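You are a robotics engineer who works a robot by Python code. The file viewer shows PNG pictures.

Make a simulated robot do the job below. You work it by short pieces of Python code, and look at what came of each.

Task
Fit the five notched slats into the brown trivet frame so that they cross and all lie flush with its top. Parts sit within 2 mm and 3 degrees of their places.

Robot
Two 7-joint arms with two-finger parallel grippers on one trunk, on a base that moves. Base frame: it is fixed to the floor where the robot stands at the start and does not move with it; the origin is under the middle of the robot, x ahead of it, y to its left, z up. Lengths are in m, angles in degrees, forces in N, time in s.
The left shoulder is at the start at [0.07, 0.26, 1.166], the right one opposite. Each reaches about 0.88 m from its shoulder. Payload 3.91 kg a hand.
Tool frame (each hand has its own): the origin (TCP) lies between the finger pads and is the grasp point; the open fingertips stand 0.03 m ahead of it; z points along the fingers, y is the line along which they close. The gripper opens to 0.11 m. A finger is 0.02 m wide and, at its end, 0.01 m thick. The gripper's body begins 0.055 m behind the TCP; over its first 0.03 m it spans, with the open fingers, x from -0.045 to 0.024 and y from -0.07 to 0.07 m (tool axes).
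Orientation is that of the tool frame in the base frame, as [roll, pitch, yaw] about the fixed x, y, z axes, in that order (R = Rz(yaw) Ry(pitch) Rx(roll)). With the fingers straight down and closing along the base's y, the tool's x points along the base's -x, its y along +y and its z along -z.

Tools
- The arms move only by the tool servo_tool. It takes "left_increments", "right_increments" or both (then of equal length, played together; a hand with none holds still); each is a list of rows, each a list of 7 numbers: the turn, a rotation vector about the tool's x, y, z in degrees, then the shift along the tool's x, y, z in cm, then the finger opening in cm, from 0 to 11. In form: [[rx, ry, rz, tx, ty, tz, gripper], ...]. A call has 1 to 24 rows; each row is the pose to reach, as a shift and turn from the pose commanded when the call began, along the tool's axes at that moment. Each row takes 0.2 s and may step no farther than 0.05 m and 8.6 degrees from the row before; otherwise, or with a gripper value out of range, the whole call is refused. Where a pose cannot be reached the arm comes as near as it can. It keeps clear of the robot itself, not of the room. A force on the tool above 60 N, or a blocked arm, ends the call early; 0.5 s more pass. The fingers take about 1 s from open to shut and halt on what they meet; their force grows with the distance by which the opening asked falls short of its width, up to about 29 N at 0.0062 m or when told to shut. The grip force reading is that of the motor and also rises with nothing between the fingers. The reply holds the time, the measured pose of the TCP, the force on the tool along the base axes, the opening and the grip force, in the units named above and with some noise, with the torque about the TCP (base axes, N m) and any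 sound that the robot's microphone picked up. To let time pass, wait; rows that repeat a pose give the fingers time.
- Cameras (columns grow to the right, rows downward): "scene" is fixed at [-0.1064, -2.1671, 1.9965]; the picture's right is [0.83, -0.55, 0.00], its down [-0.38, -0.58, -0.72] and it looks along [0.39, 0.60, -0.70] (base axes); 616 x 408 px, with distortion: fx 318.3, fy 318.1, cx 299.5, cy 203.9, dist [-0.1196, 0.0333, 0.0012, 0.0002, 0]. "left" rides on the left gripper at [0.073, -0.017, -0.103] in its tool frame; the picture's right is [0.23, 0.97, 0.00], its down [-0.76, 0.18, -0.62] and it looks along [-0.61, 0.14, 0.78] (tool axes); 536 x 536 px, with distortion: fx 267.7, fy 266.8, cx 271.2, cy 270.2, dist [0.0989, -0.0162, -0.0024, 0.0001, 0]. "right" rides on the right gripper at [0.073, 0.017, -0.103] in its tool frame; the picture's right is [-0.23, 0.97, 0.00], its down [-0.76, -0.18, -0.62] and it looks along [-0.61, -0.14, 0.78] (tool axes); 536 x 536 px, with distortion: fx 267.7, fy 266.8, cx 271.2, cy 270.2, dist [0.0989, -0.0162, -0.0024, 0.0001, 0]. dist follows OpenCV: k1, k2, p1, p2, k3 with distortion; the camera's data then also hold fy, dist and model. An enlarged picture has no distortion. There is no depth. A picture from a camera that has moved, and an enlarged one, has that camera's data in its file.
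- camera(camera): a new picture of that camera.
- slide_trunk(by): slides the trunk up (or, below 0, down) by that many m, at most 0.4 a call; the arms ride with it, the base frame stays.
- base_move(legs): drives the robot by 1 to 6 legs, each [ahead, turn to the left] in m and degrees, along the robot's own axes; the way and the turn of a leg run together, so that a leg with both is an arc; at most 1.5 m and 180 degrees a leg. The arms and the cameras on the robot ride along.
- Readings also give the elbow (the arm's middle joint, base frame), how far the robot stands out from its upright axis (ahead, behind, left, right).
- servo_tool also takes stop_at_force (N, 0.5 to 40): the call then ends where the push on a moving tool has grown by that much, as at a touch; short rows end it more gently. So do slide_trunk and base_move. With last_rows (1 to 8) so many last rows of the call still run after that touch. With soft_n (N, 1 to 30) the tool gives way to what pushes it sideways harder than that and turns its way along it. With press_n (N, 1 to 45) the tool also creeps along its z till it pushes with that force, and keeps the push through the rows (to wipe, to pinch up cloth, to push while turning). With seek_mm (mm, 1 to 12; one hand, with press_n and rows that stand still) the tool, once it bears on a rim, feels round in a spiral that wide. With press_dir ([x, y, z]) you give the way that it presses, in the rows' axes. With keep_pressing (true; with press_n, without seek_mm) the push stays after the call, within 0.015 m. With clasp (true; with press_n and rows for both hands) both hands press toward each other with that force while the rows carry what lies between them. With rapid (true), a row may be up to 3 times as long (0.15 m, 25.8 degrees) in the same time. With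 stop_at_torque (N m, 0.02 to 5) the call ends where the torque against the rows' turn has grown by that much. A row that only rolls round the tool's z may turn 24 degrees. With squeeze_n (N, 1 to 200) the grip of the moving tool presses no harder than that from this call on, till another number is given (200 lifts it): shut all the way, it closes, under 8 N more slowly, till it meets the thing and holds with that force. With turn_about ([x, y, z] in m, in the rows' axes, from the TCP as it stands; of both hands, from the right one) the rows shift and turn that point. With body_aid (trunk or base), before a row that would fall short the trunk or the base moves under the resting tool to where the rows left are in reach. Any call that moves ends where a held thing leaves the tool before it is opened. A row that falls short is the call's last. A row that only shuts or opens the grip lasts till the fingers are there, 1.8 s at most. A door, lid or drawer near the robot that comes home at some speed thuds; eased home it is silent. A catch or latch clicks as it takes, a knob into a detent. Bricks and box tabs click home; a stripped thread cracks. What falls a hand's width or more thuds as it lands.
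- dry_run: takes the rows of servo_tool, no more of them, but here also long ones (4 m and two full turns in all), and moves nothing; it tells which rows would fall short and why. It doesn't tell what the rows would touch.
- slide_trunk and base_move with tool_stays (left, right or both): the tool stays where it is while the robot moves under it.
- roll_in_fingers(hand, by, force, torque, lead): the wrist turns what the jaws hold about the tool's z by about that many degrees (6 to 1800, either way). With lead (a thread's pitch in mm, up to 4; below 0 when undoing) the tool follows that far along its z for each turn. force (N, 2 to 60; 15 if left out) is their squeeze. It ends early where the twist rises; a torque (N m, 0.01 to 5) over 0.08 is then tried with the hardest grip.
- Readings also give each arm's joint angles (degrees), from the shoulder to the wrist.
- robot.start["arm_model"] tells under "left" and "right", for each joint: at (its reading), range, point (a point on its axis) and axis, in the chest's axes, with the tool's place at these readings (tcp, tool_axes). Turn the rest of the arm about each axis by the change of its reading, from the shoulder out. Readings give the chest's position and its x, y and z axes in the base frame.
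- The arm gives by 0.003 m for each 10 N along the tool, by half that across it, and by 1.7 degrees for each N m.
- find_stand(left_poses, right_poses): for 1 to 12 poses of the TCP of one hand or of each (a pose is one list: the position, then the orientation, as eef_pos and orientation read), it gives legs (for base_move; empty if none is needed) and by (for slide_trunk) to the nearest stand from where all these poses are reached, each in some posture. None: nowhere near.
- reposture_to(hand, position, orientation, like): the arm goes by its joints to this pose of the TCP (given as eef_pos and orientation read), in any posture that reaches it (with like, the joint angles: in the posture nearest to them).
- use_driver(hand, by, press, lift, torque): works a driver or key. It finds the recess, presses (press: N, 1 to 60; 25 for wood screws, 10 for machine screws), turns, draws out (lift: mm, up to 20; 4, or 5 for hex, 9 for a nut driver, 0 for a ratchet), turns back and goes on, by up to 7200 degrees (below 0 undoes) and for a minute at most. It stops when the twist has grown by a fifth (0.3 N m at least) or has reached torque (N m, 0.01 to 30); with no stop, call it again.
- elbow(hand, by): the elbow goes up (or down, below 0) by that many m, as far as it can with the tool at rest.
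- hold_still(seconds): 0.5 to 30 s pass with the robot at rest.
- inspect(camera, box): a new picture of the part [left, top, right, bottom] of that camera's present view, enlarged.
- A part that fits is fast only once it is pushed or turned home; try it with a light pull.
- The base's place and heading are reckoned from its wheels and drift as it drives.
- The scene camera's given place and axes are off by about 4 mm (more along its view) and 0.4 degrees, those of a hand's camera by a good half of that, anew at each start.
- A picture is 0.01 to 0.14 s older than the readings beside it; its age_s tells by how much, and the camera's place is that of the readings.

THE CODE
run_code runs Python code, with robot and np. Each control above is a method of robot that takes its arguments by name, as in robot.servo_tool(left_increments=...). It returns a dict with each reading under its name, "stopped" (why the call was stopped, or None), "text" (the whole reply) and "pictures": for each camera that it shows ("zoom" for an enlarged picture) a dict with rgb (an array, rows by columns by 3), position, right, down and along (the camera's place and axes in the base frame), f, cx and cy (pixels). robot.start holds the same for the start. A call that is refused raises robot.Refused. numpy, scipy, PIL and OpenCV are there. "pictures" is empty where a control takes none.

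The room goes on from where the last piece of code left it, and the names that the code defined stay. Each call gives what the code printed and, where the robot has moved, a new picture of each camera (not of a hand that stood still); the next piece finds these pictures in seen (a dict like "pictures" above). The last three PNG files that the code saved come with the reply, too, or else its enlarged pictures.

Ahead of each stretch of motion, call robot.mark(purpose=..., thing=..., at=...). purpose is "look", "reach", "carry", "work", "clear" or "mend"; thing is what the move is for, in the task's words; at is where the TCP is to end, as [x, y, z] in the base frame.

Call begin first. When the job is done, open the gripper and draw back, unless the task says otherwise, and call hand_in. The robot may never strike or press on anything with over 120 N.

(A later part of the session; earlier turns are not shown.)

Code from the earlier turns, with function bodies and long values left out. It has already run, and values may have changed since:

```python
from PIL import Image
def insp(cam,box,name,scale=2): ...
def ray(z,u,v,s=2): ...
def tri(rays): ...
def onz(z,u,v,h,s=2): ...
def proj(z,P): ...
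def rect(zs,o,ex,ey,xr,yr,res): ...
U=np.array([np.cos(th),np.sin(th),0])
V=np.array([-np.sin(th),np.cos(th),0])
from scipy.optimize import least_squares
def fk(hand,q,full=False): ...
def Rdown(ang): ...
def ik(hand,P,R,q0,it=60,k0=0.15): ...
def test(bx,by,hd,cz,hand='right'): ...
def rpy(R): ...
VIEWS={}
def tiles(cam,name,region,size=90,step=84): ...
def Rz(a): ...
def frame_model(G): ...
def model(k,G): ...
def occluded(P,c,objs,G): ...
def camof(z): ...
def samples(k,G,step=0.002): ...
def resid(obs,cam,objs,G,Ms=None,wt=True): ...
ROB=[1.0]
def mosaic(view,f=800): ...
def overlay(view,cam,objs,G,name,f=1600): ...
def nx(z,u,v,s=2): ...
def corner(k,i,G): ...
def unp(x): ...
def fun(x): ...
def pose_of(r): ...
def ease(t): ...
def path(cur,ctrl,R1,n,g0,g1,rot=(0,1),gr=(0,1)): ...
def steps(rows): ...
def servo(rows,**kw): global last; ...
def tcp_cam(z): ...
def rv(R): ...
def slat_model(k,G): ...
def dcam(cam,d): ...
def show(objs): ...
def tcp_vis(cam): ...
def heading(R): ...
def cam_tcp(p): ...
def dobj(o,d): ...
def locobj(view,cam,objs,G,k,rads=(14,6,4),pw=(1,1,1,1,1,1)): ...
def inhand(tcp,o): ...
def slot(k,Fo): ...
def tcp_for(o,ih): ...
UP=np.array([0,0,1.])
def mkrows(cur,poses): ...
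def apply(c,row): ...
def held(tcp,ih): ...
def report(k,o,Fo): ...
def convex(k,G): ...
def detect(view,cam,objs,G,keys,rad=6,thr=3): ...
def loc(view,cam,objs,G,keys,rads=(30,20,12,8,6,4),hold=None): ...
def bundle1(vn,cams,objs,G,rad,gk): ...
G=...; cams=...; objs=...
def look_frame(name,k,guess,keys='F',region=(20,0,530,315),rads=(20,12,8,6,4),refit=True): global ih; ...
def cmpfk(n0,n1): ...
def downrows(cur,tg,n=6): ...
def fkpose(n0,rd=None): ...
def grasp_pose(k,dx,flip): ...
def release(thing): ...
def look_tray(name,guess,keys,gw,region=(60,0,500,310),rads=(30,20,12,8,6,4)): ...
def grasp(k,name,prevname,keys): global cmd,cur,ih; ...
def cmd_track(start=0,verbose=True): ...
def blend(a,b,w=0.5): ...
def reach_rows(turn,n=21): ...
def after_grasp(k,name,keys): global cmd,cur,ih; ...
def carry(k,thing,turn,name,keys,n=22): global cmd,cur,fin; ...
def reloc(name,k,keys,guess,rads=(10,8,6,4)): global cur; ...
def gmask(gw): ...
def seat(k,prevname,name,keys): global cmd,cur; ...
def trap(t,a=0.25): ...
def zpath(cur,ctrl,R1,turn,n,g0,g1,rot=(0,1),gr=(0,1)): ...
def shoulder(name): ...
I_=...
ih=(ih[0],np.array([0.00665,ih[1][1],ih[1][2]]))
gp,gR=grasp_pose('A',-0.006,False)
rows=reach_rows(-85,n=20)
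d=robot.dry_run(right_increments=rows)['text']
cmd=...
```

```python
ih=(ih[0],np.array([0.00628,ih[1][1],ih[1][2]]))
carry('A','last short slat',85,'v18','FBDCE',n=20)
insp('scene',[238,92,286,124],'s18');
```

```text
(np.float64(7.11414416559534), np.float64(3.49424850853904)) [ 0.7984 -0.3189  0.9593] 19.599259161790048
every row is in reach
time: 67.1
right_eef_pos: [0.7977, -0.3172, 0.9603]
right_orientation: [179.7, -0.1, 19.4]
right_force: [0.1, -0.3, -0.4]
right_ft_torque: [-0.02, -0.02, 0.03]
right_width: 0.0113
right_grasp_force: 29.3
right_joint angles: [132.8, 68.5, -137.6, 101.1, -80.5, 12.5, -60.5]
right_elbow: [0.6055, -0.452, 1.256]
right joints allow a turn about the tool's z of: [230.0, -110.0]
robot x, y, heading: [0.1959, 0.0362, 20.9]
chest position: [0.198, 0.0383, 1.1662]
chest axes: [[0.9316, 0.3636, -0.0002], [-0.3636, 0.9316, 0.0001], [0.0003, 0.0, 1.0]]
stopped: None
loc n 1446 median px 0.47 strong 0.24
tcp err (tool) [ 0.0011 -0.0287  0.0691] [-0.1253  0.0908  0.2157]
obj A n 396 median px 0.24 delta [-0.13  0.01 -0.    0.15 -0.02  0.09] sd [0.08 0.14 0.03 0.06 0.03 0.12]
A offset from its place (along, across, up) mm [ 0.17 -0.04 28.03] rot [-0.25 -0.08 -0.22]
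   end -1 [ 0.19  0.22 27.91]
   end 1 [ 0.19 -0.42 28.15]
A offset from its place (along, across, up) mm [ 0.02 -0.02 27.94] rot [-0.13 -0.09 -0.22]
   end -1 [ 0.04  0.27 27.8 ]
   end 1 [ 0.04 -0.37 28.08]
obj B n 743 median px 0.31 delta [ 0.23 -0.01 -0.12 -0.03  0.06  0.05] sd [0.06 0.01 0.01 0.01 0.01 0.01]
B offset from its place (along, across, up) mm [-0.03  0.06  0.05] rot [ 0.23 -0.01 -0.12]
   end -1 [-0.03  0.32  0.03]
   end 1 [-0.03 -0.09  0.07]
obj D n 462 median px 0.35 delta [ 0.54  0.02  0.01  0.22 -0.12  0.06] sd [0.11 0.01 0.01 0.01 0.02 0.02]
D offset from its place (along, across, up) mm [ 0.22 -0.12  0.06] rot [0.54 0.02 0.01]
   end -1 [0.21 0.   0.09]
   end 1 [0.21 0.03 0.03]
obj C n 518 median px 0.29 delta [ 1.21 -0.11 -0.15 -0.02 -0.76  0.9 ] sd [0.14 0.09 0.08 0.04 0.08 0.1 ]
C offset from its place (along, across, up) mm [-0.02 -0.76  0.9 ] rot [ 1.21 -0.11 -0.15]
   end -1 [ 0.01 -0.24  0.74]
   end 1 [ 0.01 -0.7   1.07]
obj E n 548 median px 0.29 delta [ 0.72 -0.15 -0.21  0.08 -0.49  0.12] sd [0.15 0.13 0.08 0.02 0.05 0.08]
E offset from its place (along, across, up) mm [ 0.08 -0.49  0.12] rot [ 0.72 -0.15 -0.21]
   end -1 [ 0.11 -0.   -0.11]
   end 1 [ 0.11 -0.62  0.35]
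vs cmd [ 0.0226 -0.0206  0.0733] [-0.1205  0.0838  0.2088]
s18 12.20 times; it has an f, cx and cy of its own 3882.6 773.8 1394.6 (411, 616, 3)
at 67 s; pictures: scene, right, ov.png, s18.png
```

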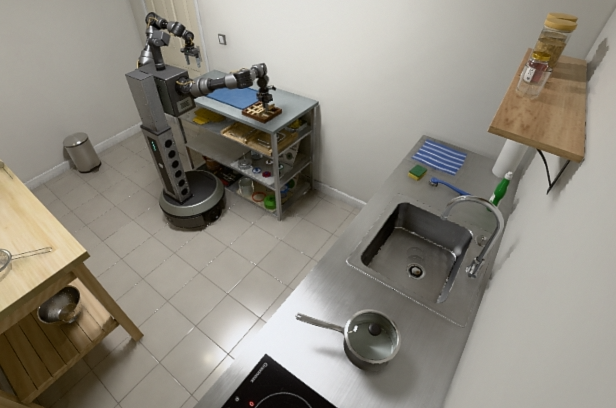

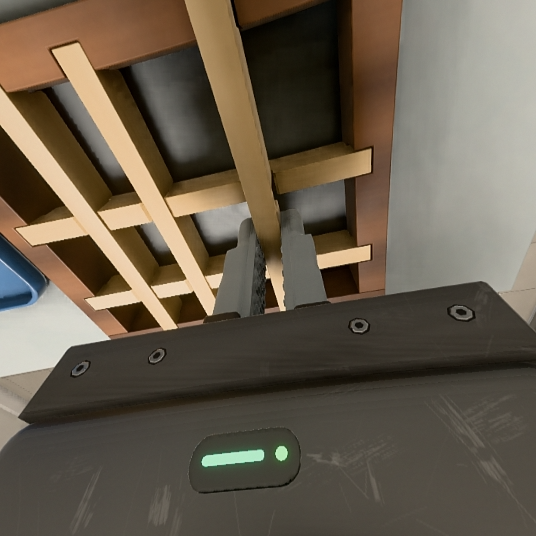

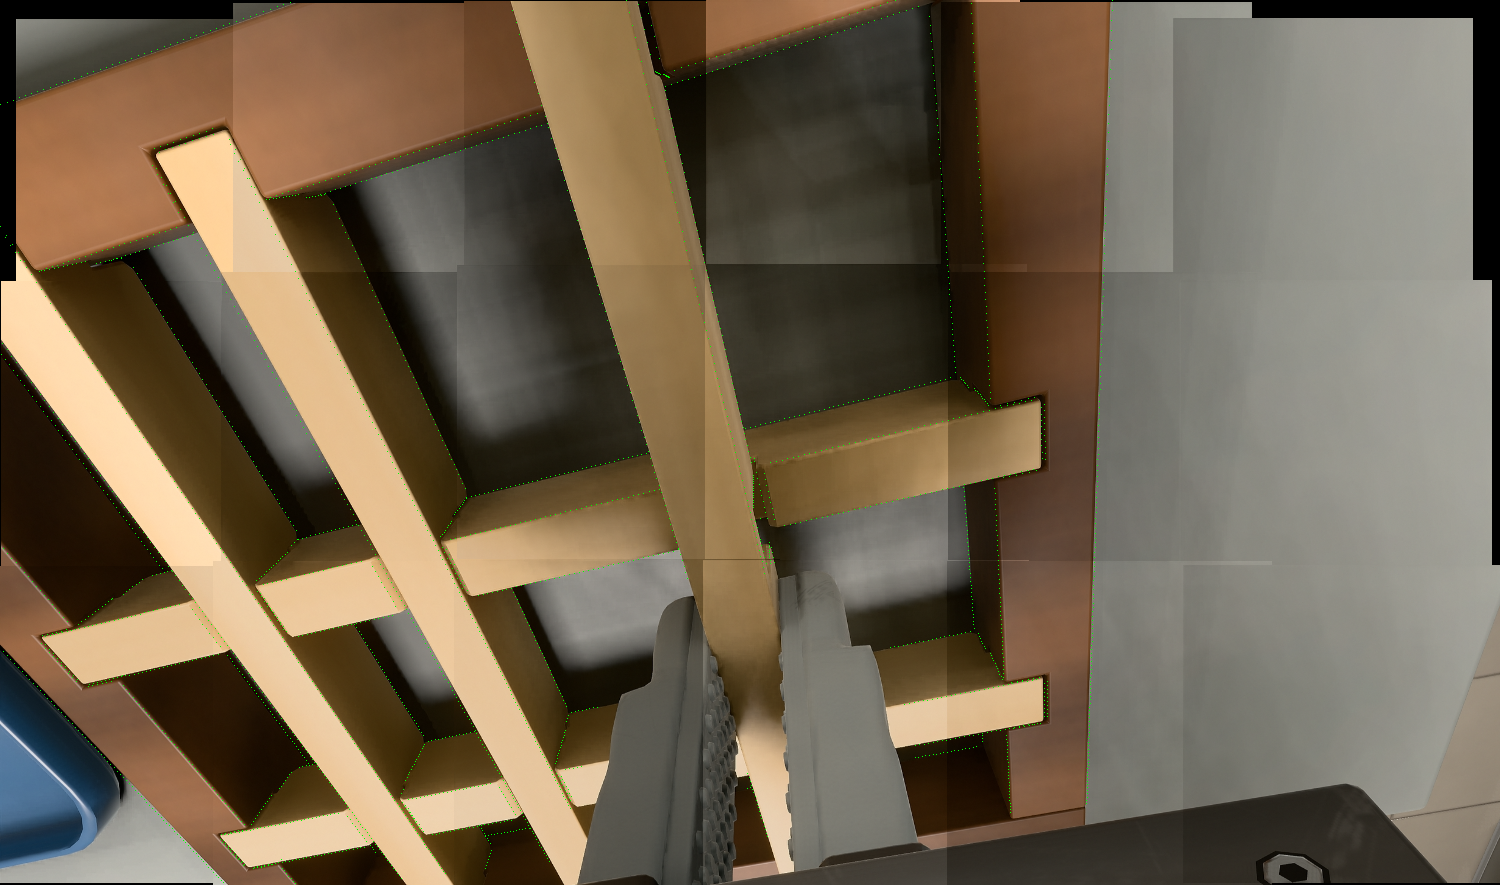

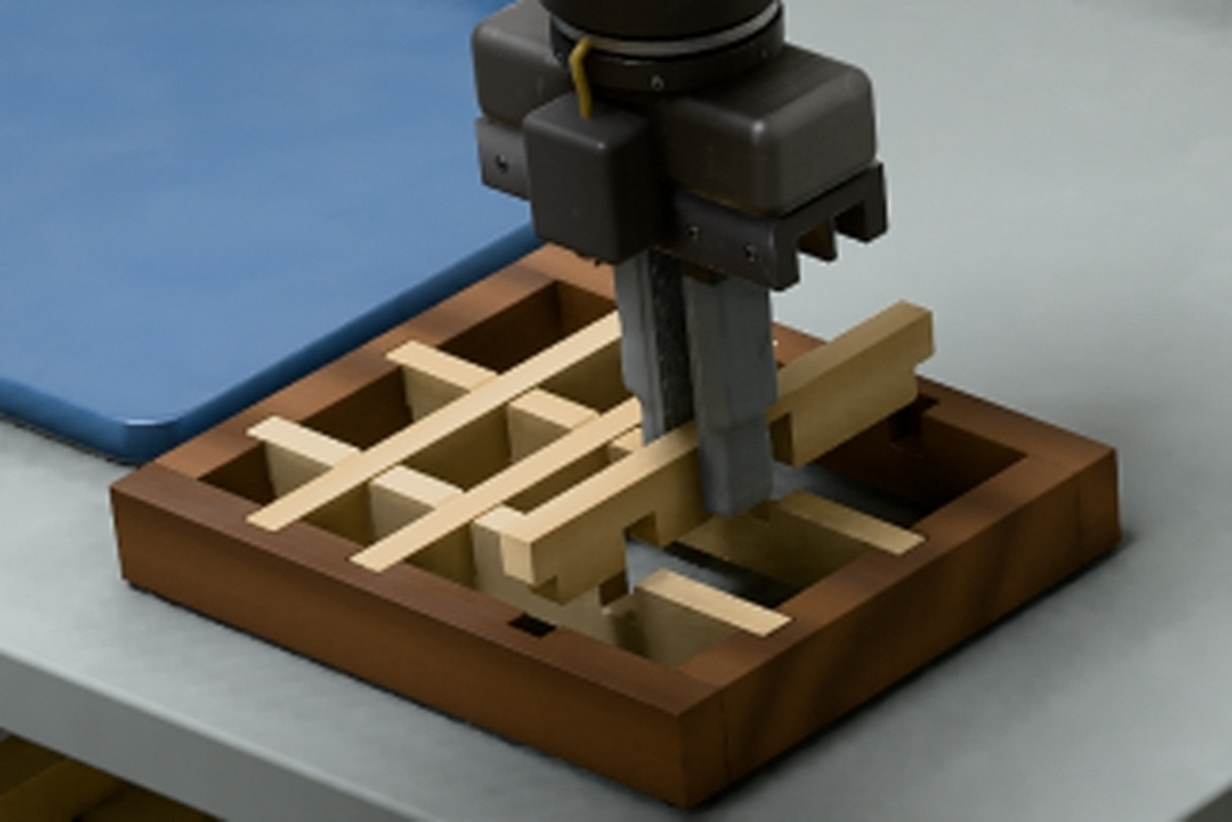

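```python
seat('A','v18','v19','FBDCE')
```

```text
[ 0.0771 -0.0572 -0.1321 -0.0021 -0.0084  2.946   0.    ]
time: 69.1
right_eef_pos: [0.7984, -0.3181, 0.9319]
right_orientation: [180.0, 0.0, 19.4]
right_force: [-1.0, 0.3, 1.8]
right_ft_torque: [0.0, -0.07, -0.01]
right_width: 0.0113
right_grasp_force: 29.1
right_joint angles: [128.5, 69.0, -137.6, 100.9, -76.7, 10.5, -60.6]
right_elbow: [0.6068, -0.4524, 1.2431]
right joints allow a turn about the tool's z of: [230.0, -110.0]
robot x, y, heading: [0.1959, 0.0362, 20.9]
chest position: [0.1975, 0.0368, 1.1663]
chest axes: [[0.9316, 0.3636, 0.0003], [-0.3636, 0.9316, -0.0001], [-0.0003, 0.0, 1.0]]
stopped: None
A offset from its place (along, across, up) mm [ 0.61  0.32 -0.61] rot [ 0.13 -0.06  0.08]
   end -1 [ 0.62  0.22 -0.7 ]
   end 1 [ 0.62  0.47 -0.52]
loc n 626 median px 0.42 strong 0.09
tcp err (tool) [-0.0298  0.0006 -0.3441] [-0.0226  0.1063  0.003 ]
obj A n 330 median px 0.42 delta [-0.1   0.11  0.03 -0.08  0.02 -0.18] sd [0.11 0.14 0.03 0.16 0.03 0.14]
A offset from its place (along, across, up) mm [ 0.52  0.33 -0.43] rot [ 0.01 -0.05  0.11]
   end -1 [ 0.54  0.17 -0.51]
   end 1 [ 0.54  0.49 -0.35]
A offset from its place (along, across, up) mm [ 0.6   0.31 -0.25] rot [ 0.11 -0.17  0.08]
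   end -1 [ 0.64  0.22 -0.5 ]
   end 1 [ 0.64  0.46 -0.  ]
vs cmd [ 0.5538 -0.2422 -1.0854] [0.0463 0.2057 0.0488]
s_v19 12.23 times; it has an f, cx and cy of its own 3893.4 774.5 1347.1 (411, 616, 3)
at 69 s; pictures: scene, right, ov.png, s_v19.png
```

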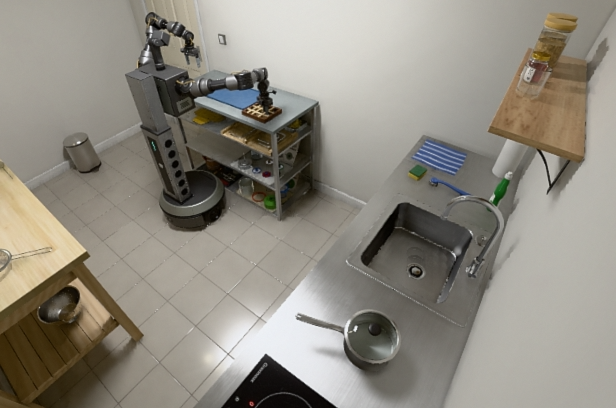

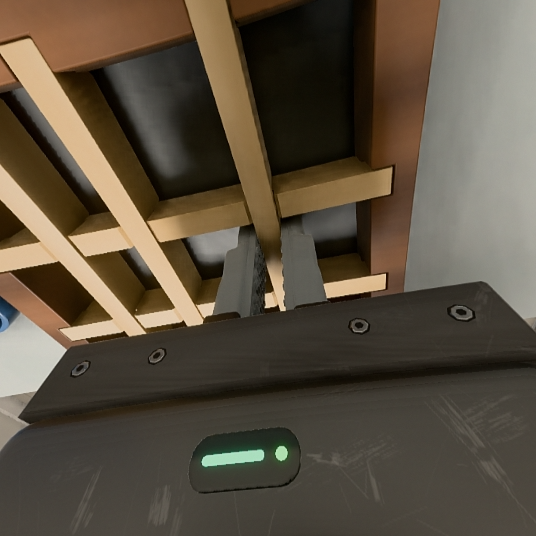

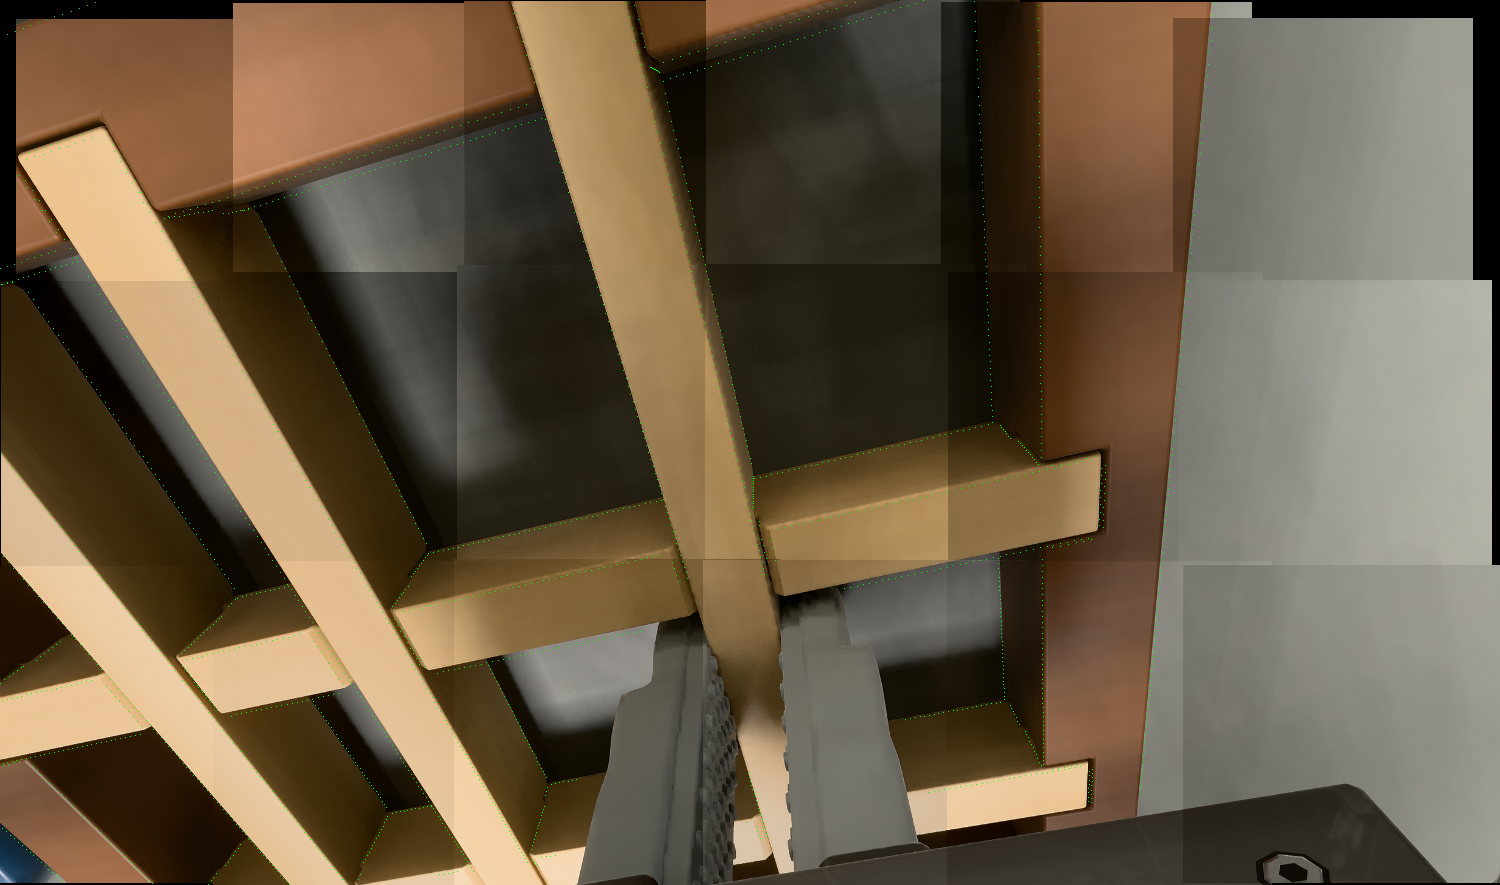

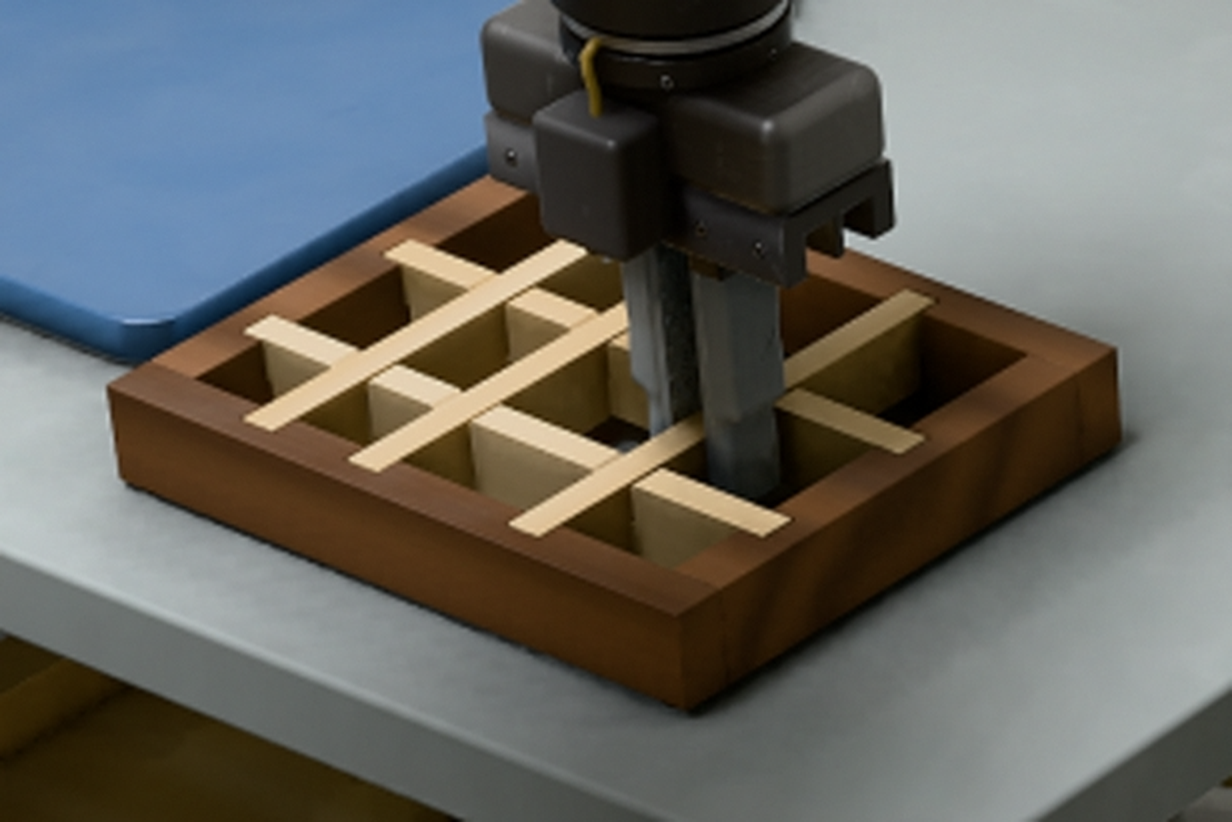

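```python
objs['A']=slot('A',objs['F'])
end=cmd[0]+0.16*UP+0.04*V-0.01*U
rows=[[0,0,0,0,0,0,2.3]]+mkrows(cmd,path(cmd,[cmd[0]+0.04*UP,cmd[0]+0.09*UP,end],cmd[1],10,2.3,11,gr=(0.4,1.0)))
d=robot.dry_run(right_increments=rows)['text'];print(d,steps(rows))
if 'every row' in d:
    robot.mark(purpose='clear',thing='last short slat',at=[float(x) for x in end])
    r=servo(rows);cmd=apply(cmd,rows[-1])
    tiles('right','v20',[90,0,430,260]);VIEWS['v20']['mask']=gmask(0.11)
    cams['v20']=loc(VIEWS['v20'],cam_tcp(cmd),objs,G,'F',(16,12,8,6,4))
    cur=tcp_vis(cams['v20']);print('vs cmd',cmd[1].T@(cur[0]-cmd[0])*1000,rv(cmd[1].T@cur[1]))
    for j in 'BDCEA': report(j,locobj(VIEWS['v20'],cams['v20'],objs,G,j,(12,8,6,4)),objs['F'])
    overlay(VIEWS['v20'],cams['v20'],objs,G,'ov');insp('scene',[238,96,286,128],'s_end')
```

```text
right hand would fall short: row 8, 9, 10, 11 (row 8: joint 3, 5 at its end (1 is at the shoulder); short by 0.009 m and 0.0 degrees; another posture of the arm reaches the last pose; with body_aid the robot looks for a place from which the rows are in reach) (np.float64(0.0), np.float64(2.614852680904174))
at 69 s; pictures: scene
```

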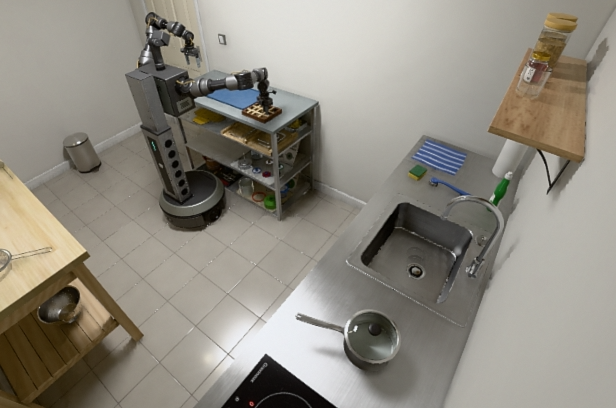

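```python
for dz,dv,du in [(0.14,0.11,-0.01),(0.14,0.14,-0.01),(0.13,0.17,-0.02),(0.12,0.12,-0.01)]:
    end=cmd[0]+dz*UP+dv*V+du*U
    rows=[[0,0,0,0,0,0,2.3]]+mkrows(cmd,path(cmd,[cmd[0]+0.025*UP,cmd[0]+0.055*UP,end],cmd[1],11,2.3,11,gr=(0.4,1.0)))
    print(dz,dv,du,robot.dry_run(right_increments=rows)['text'],steps(rows))
```

```text
0.14 0.11 -0.01 every row is in reach (np.float64(0.0), np.float64(2.7047946628849453))
0.14 0.14 -0.01 every row is in reach (np.float64(0.0), np.float64(3.0393010019368787))
0.13 0.17 -0.02 every row is in reach (np.float64(0.0), np.float64(3.341722008074979))
0.12 0.12 -0.01 every row is in reach (np.float64(0.0), np.float64(2.646935595565039))
at 69 s; pictures: scene
```

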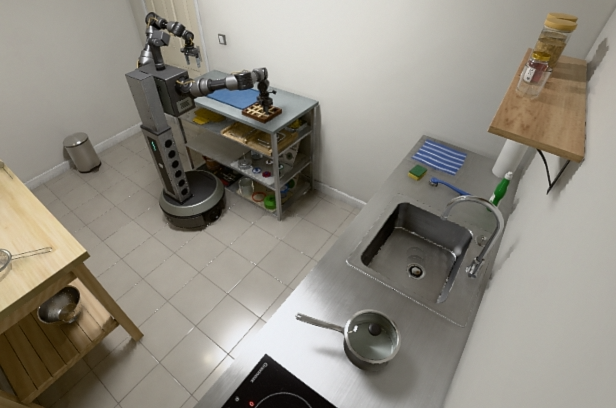

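```python
end=cmd[0]+0.14*UP+0.11*V-0.01*U
rows=[[0,0,0,0,0,0,2.3]]+mkrows(cmd,path(cmd,[cmd[0]+0.025*UP,cmd[0]+0.055*UP,end],cmd[1],11,2.3,11,gr=(0.4,1.0)))
robot.mark(purpose='clear',thing='last short slat',at=[float(x) for x in end])
r=servo(rows);cmd=apply(cmd,rows[-1])
tiles('right','v20',[150,0,480,260]);VIEWS['v20']['mask']=gmask(0.11)
cams['v20']=loc(VIEWS['v20'],cam_tcp(cmd),objs,G,'F',(16,12,8,6,4))
cur=tcp_vis(cams['v20']);print('vs cmd',cmd[1].T@(cur[0]-cmd[0])*1000,rv(cmd[1].T@cur[1]))
for j in 'BDCEA': report(j,locobj(VIEWS['v20'],cams['v20'],objs,G,j,(12,8,6,4)),objs['F'])
overlay(VIEWS['v20'],cams['v20'],objs,G,'ov');insp('scene',[238,96,286,128],'s_end');
```

```text
time: 72.1
right_eef_pos: [0.7526, -0.2192, 1.0701]
right_orientation: [-179.9, 0.2, 19.4]
right_force: [0.1, -0.5, 0.4]
right_ft_torque: [0.01, 0.01, -0.03]
right_width: 0.1101
right_grasp_force: 0.0
right_joint angles: [146.2, 56.3, -135.4, 115.2, -82.5, 27.2, -39.3]
right_elbow: [0.6017, -0.4138, 1.343]
right joints allow a turn about the tool's z of: [210.0, -130.0]
robot x, y, heading: [0.1959, 0.0362, 20.9]
chest position: [0.1975, 0.0364, 1.1648]
chest axes: [[0.9316, 0.3636, -0.0001], [-0.3636, 0.9316, 0.0003], [0.0002, -0.0002, 1.0]]
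stopped: None
loc n 1829 median px 0.88 strong 0.33
vs cmd [ 1.09    1.1964 -0.0008] [ 0.2417 -0.3971  0.1599]
obj B n 997 median px 0.36 delta [-0.66  0.84  0.18  0.1  -0.78  1.13] sd [0.11 0.03 0.01 0.01 0.01 0.02]
B offset from its place (along, across, up) mm [ 0.1  -0.78  1.13] rot [-0.66  0.84  0.18]
   end -1 [-0.09 -1.25  2.6 ]
   end 1 [-0.12 -0.63 -0.34]
obj D n 1008 median px 0.1 delta [ 0.26 -0.22 -0.03  0.14 -0.63  0.15] sd [0.1  0.02 0.01 0.01 0.01 0.03]
D offset from its place (along, across, up) mm [ 0.14 -0.63  0.15] rot [ 0.26 -0.22 -0.03]
   end -1 [ 0.2  -0.51 -0.24]
   end 1 [ 0.2  -0.63  0.54]
obj C n 698 median px 0.29 delta [ 0.03  0.11  0.03 -0.23  0.23 -0.43] sd [0.17 0.35 0.02 0.26 0.02 0.28]
C offset from its place (along, across, up) mm [-0.23  0.23 -0.43] rot [0.03 0.11 0.03]
   end -1 [-0.26  0.2  -0.27]
   end 1 [-0.26  0.29 -0.59]
obj E n 867 median px 0.27 delta [ 0.06  0.47 -0.07  0.62 -0.26 -0.47] sd [0.1  0.19 0.03 0.08 0.04 0.3 ]
E offset from its place (along, across, up) mm [ 0.62 -0.26 -0.47] rot [ 0.06  0.47 -0.07]
   end -1 [ 0.5  -0.15  0.23]
   end 1 [ 0.5  -0.34 -1.17]
obj A n 716 median px 0.08 delta [0.03 0.24 0.1  0.84 0.53 0.13] sd [0.17 0.17 0.06 0.04 0.09 0.24]
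A offset from its place (along, across, up) mm [0.84 0.53 0.13] rot [0.03 0.24 0.1 ]
   end -1 [0.78 0.39 0.48]
   end 1 [ 0.78  0.69 -0.22]
s_end 12.23 times; it has an f, cx and cy of its own 3893.4 774.5 1347.1 (411, 616, 3)
at 72 s; pictures: scene, right, ov.png, s_end.png
```

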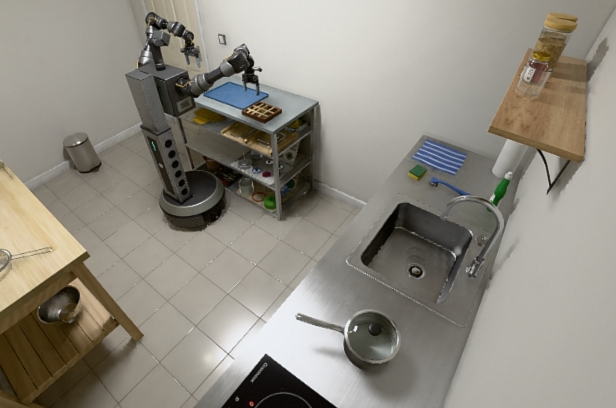

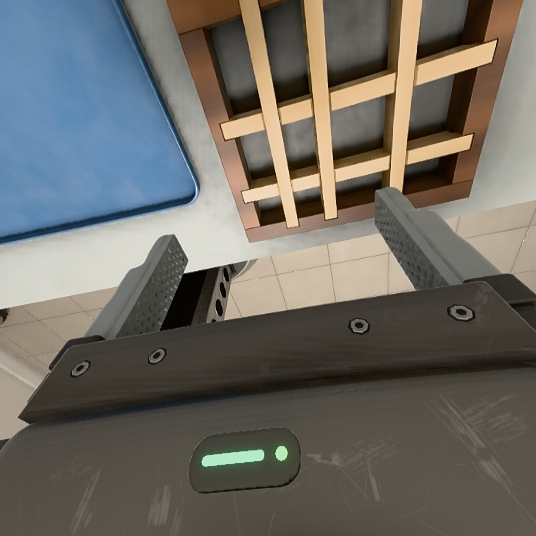

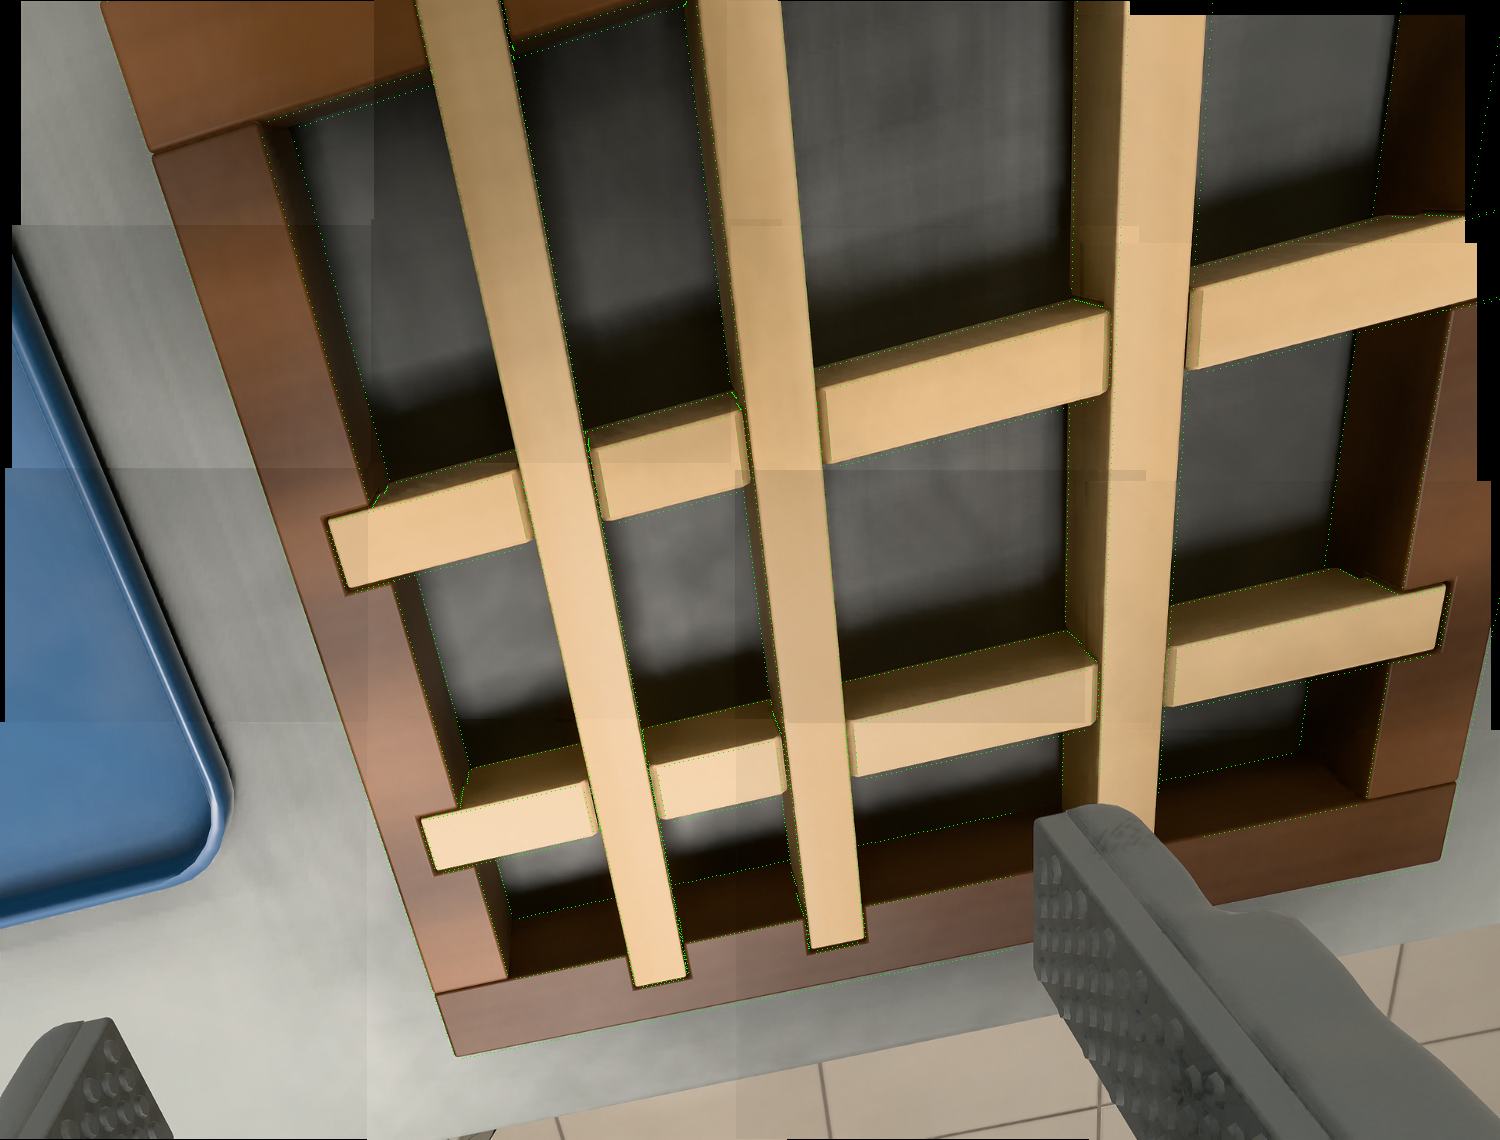

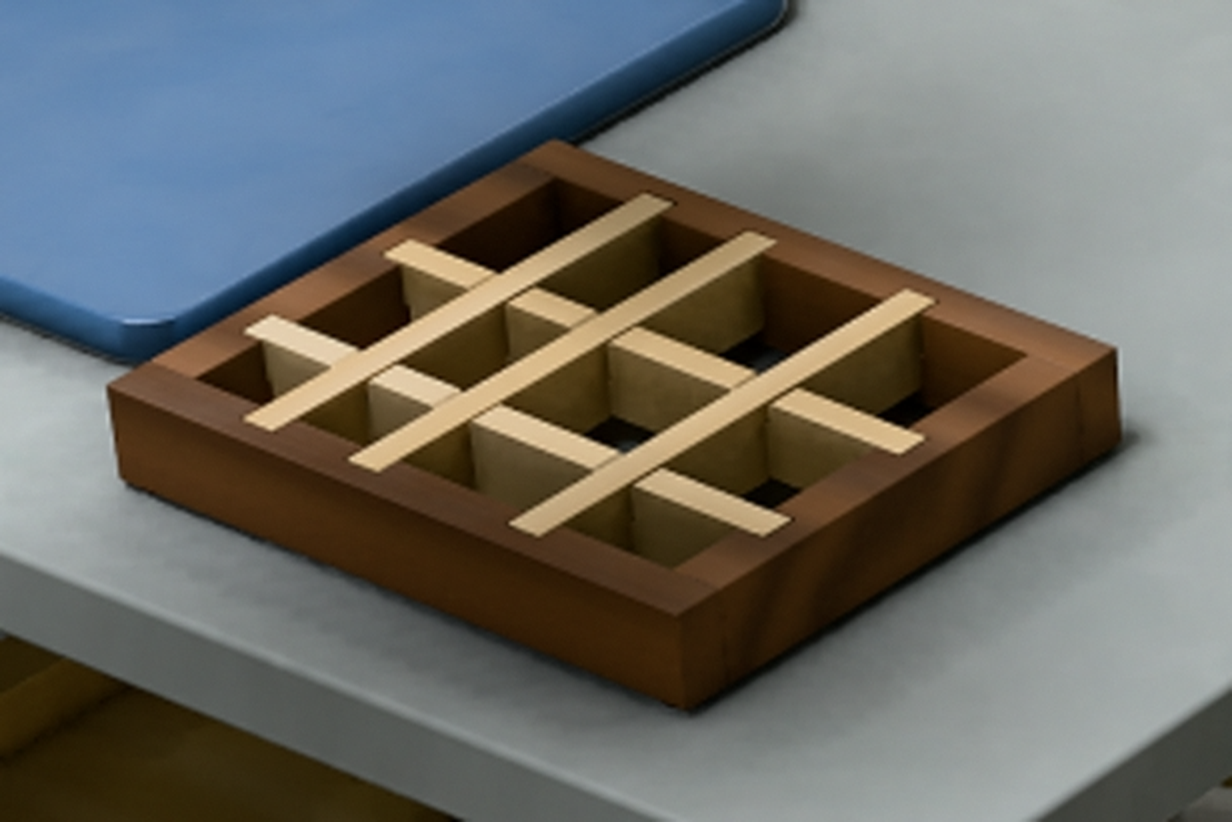

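```python
VIEWS['v20']['tiles']+=tiles('right','tmp',[440,0,530,175])['tiles']
VIEWS['sE']={'tiles':[robot.inspect(camera='scene',box=[215+i,82+i,305+i,142+i])['pictures']['zoom'] for i in range(3)],'full':robot.start['pictures']['scene'],'cam':'scene'}
cams['sE']=cams['scene0'];ob=dict(objs);cs={n:cams[n] for n in('v20','sE')};cs['v20']=cam_tcp(cmd)
for rad in(14,10,7,5,4):
    obs={n:detect(VIEWS[n],cs[n],ob,G,'ABCDEF',rad if n=='v20' else 3) for n in cs};ROB[0]=rad/4;Ms={k:model(k,G)[0] for k in ob}
    def unp(x): return {'v20':dcam(cs['v20'],x[:6]),'sE':cs['sE']},{k:dobj(ob[k],x[6+6*i:12+6*i]) for i,k in enumerate('ABCDEF')}
    def fun(x):
        c,o=unp(x);return np.r_[resid(obs['v20'],c['v20'],o,G,Ms),5*resid(obs['sE'],c['sE'],o,G,Ms),x]
    cs,ob=unp(least_squares(fun,np.zeros(42),max_nfev=30).x)
for j in 'BDCEA': report(j,ob[j],ob['F'])
print('frame moved mm',(ob['F'][1]-objs['F'][1])*1000,rv(objs['F'][0].T@ob['F'][0]))
insp('right',[440,10,530,100],'bend',1);
```

```text
B offset from its place (along, across, up) mm [ 0.07 -0.45 -0.25] rot [-0.24 -0.07 -0.01]
   end -1 [ 0.09 -0.49 -0.37]
   end 1 [ 0.09 -0.54 -0.13]
D offset from its place (along, across, up) mm [ 0.2  -0.46 -0.2 ] rot [-0.31 -0.05 -0.01]
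   end -1 [ 0.21 -0.52 -0.28]
   end 1 [ 0.21 -0.55 -0.12]
C offset from its place (along, across, up) mm [-0.04  0.27 -0.17] rot [ 0.28 -0.03  0.03]
   end -1 [-0.03  0.29 -0.22]
   end 1 [-0.03  0.39 -0.12]
E offset from its place (along, across, up) mm [ 0.44 -0.13 -0.19] rot [-0.12 -0.07 -0.02]
   end -1 [ 0.46 -0.14 -0.29]
   end 1 [ 0.46 -0.19 -0.1 ]
A offset from its place (along, across, up) mm [ 0.7   0.45 -0.25] rot [ 0.21 -0.05  0.14]
   end -1 [ 0.71  0.29 -0.32]
   end 1 [ 0.71  0.72 -0.18]
frame moved mm [0.0402 0.167  0.3983] [-0.0497  0.0614  0.0291]
bend 6.49 times; it has an f, cx and cy of its own 1738.2 -1000.8 1544.9 (536, 536, 3)
at 72 s; pictures: bend.png
```

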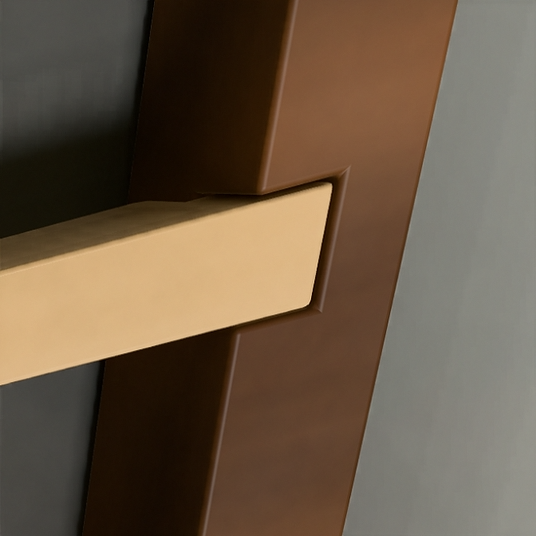

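Request:
hand_in()

```text
Handed in.
```

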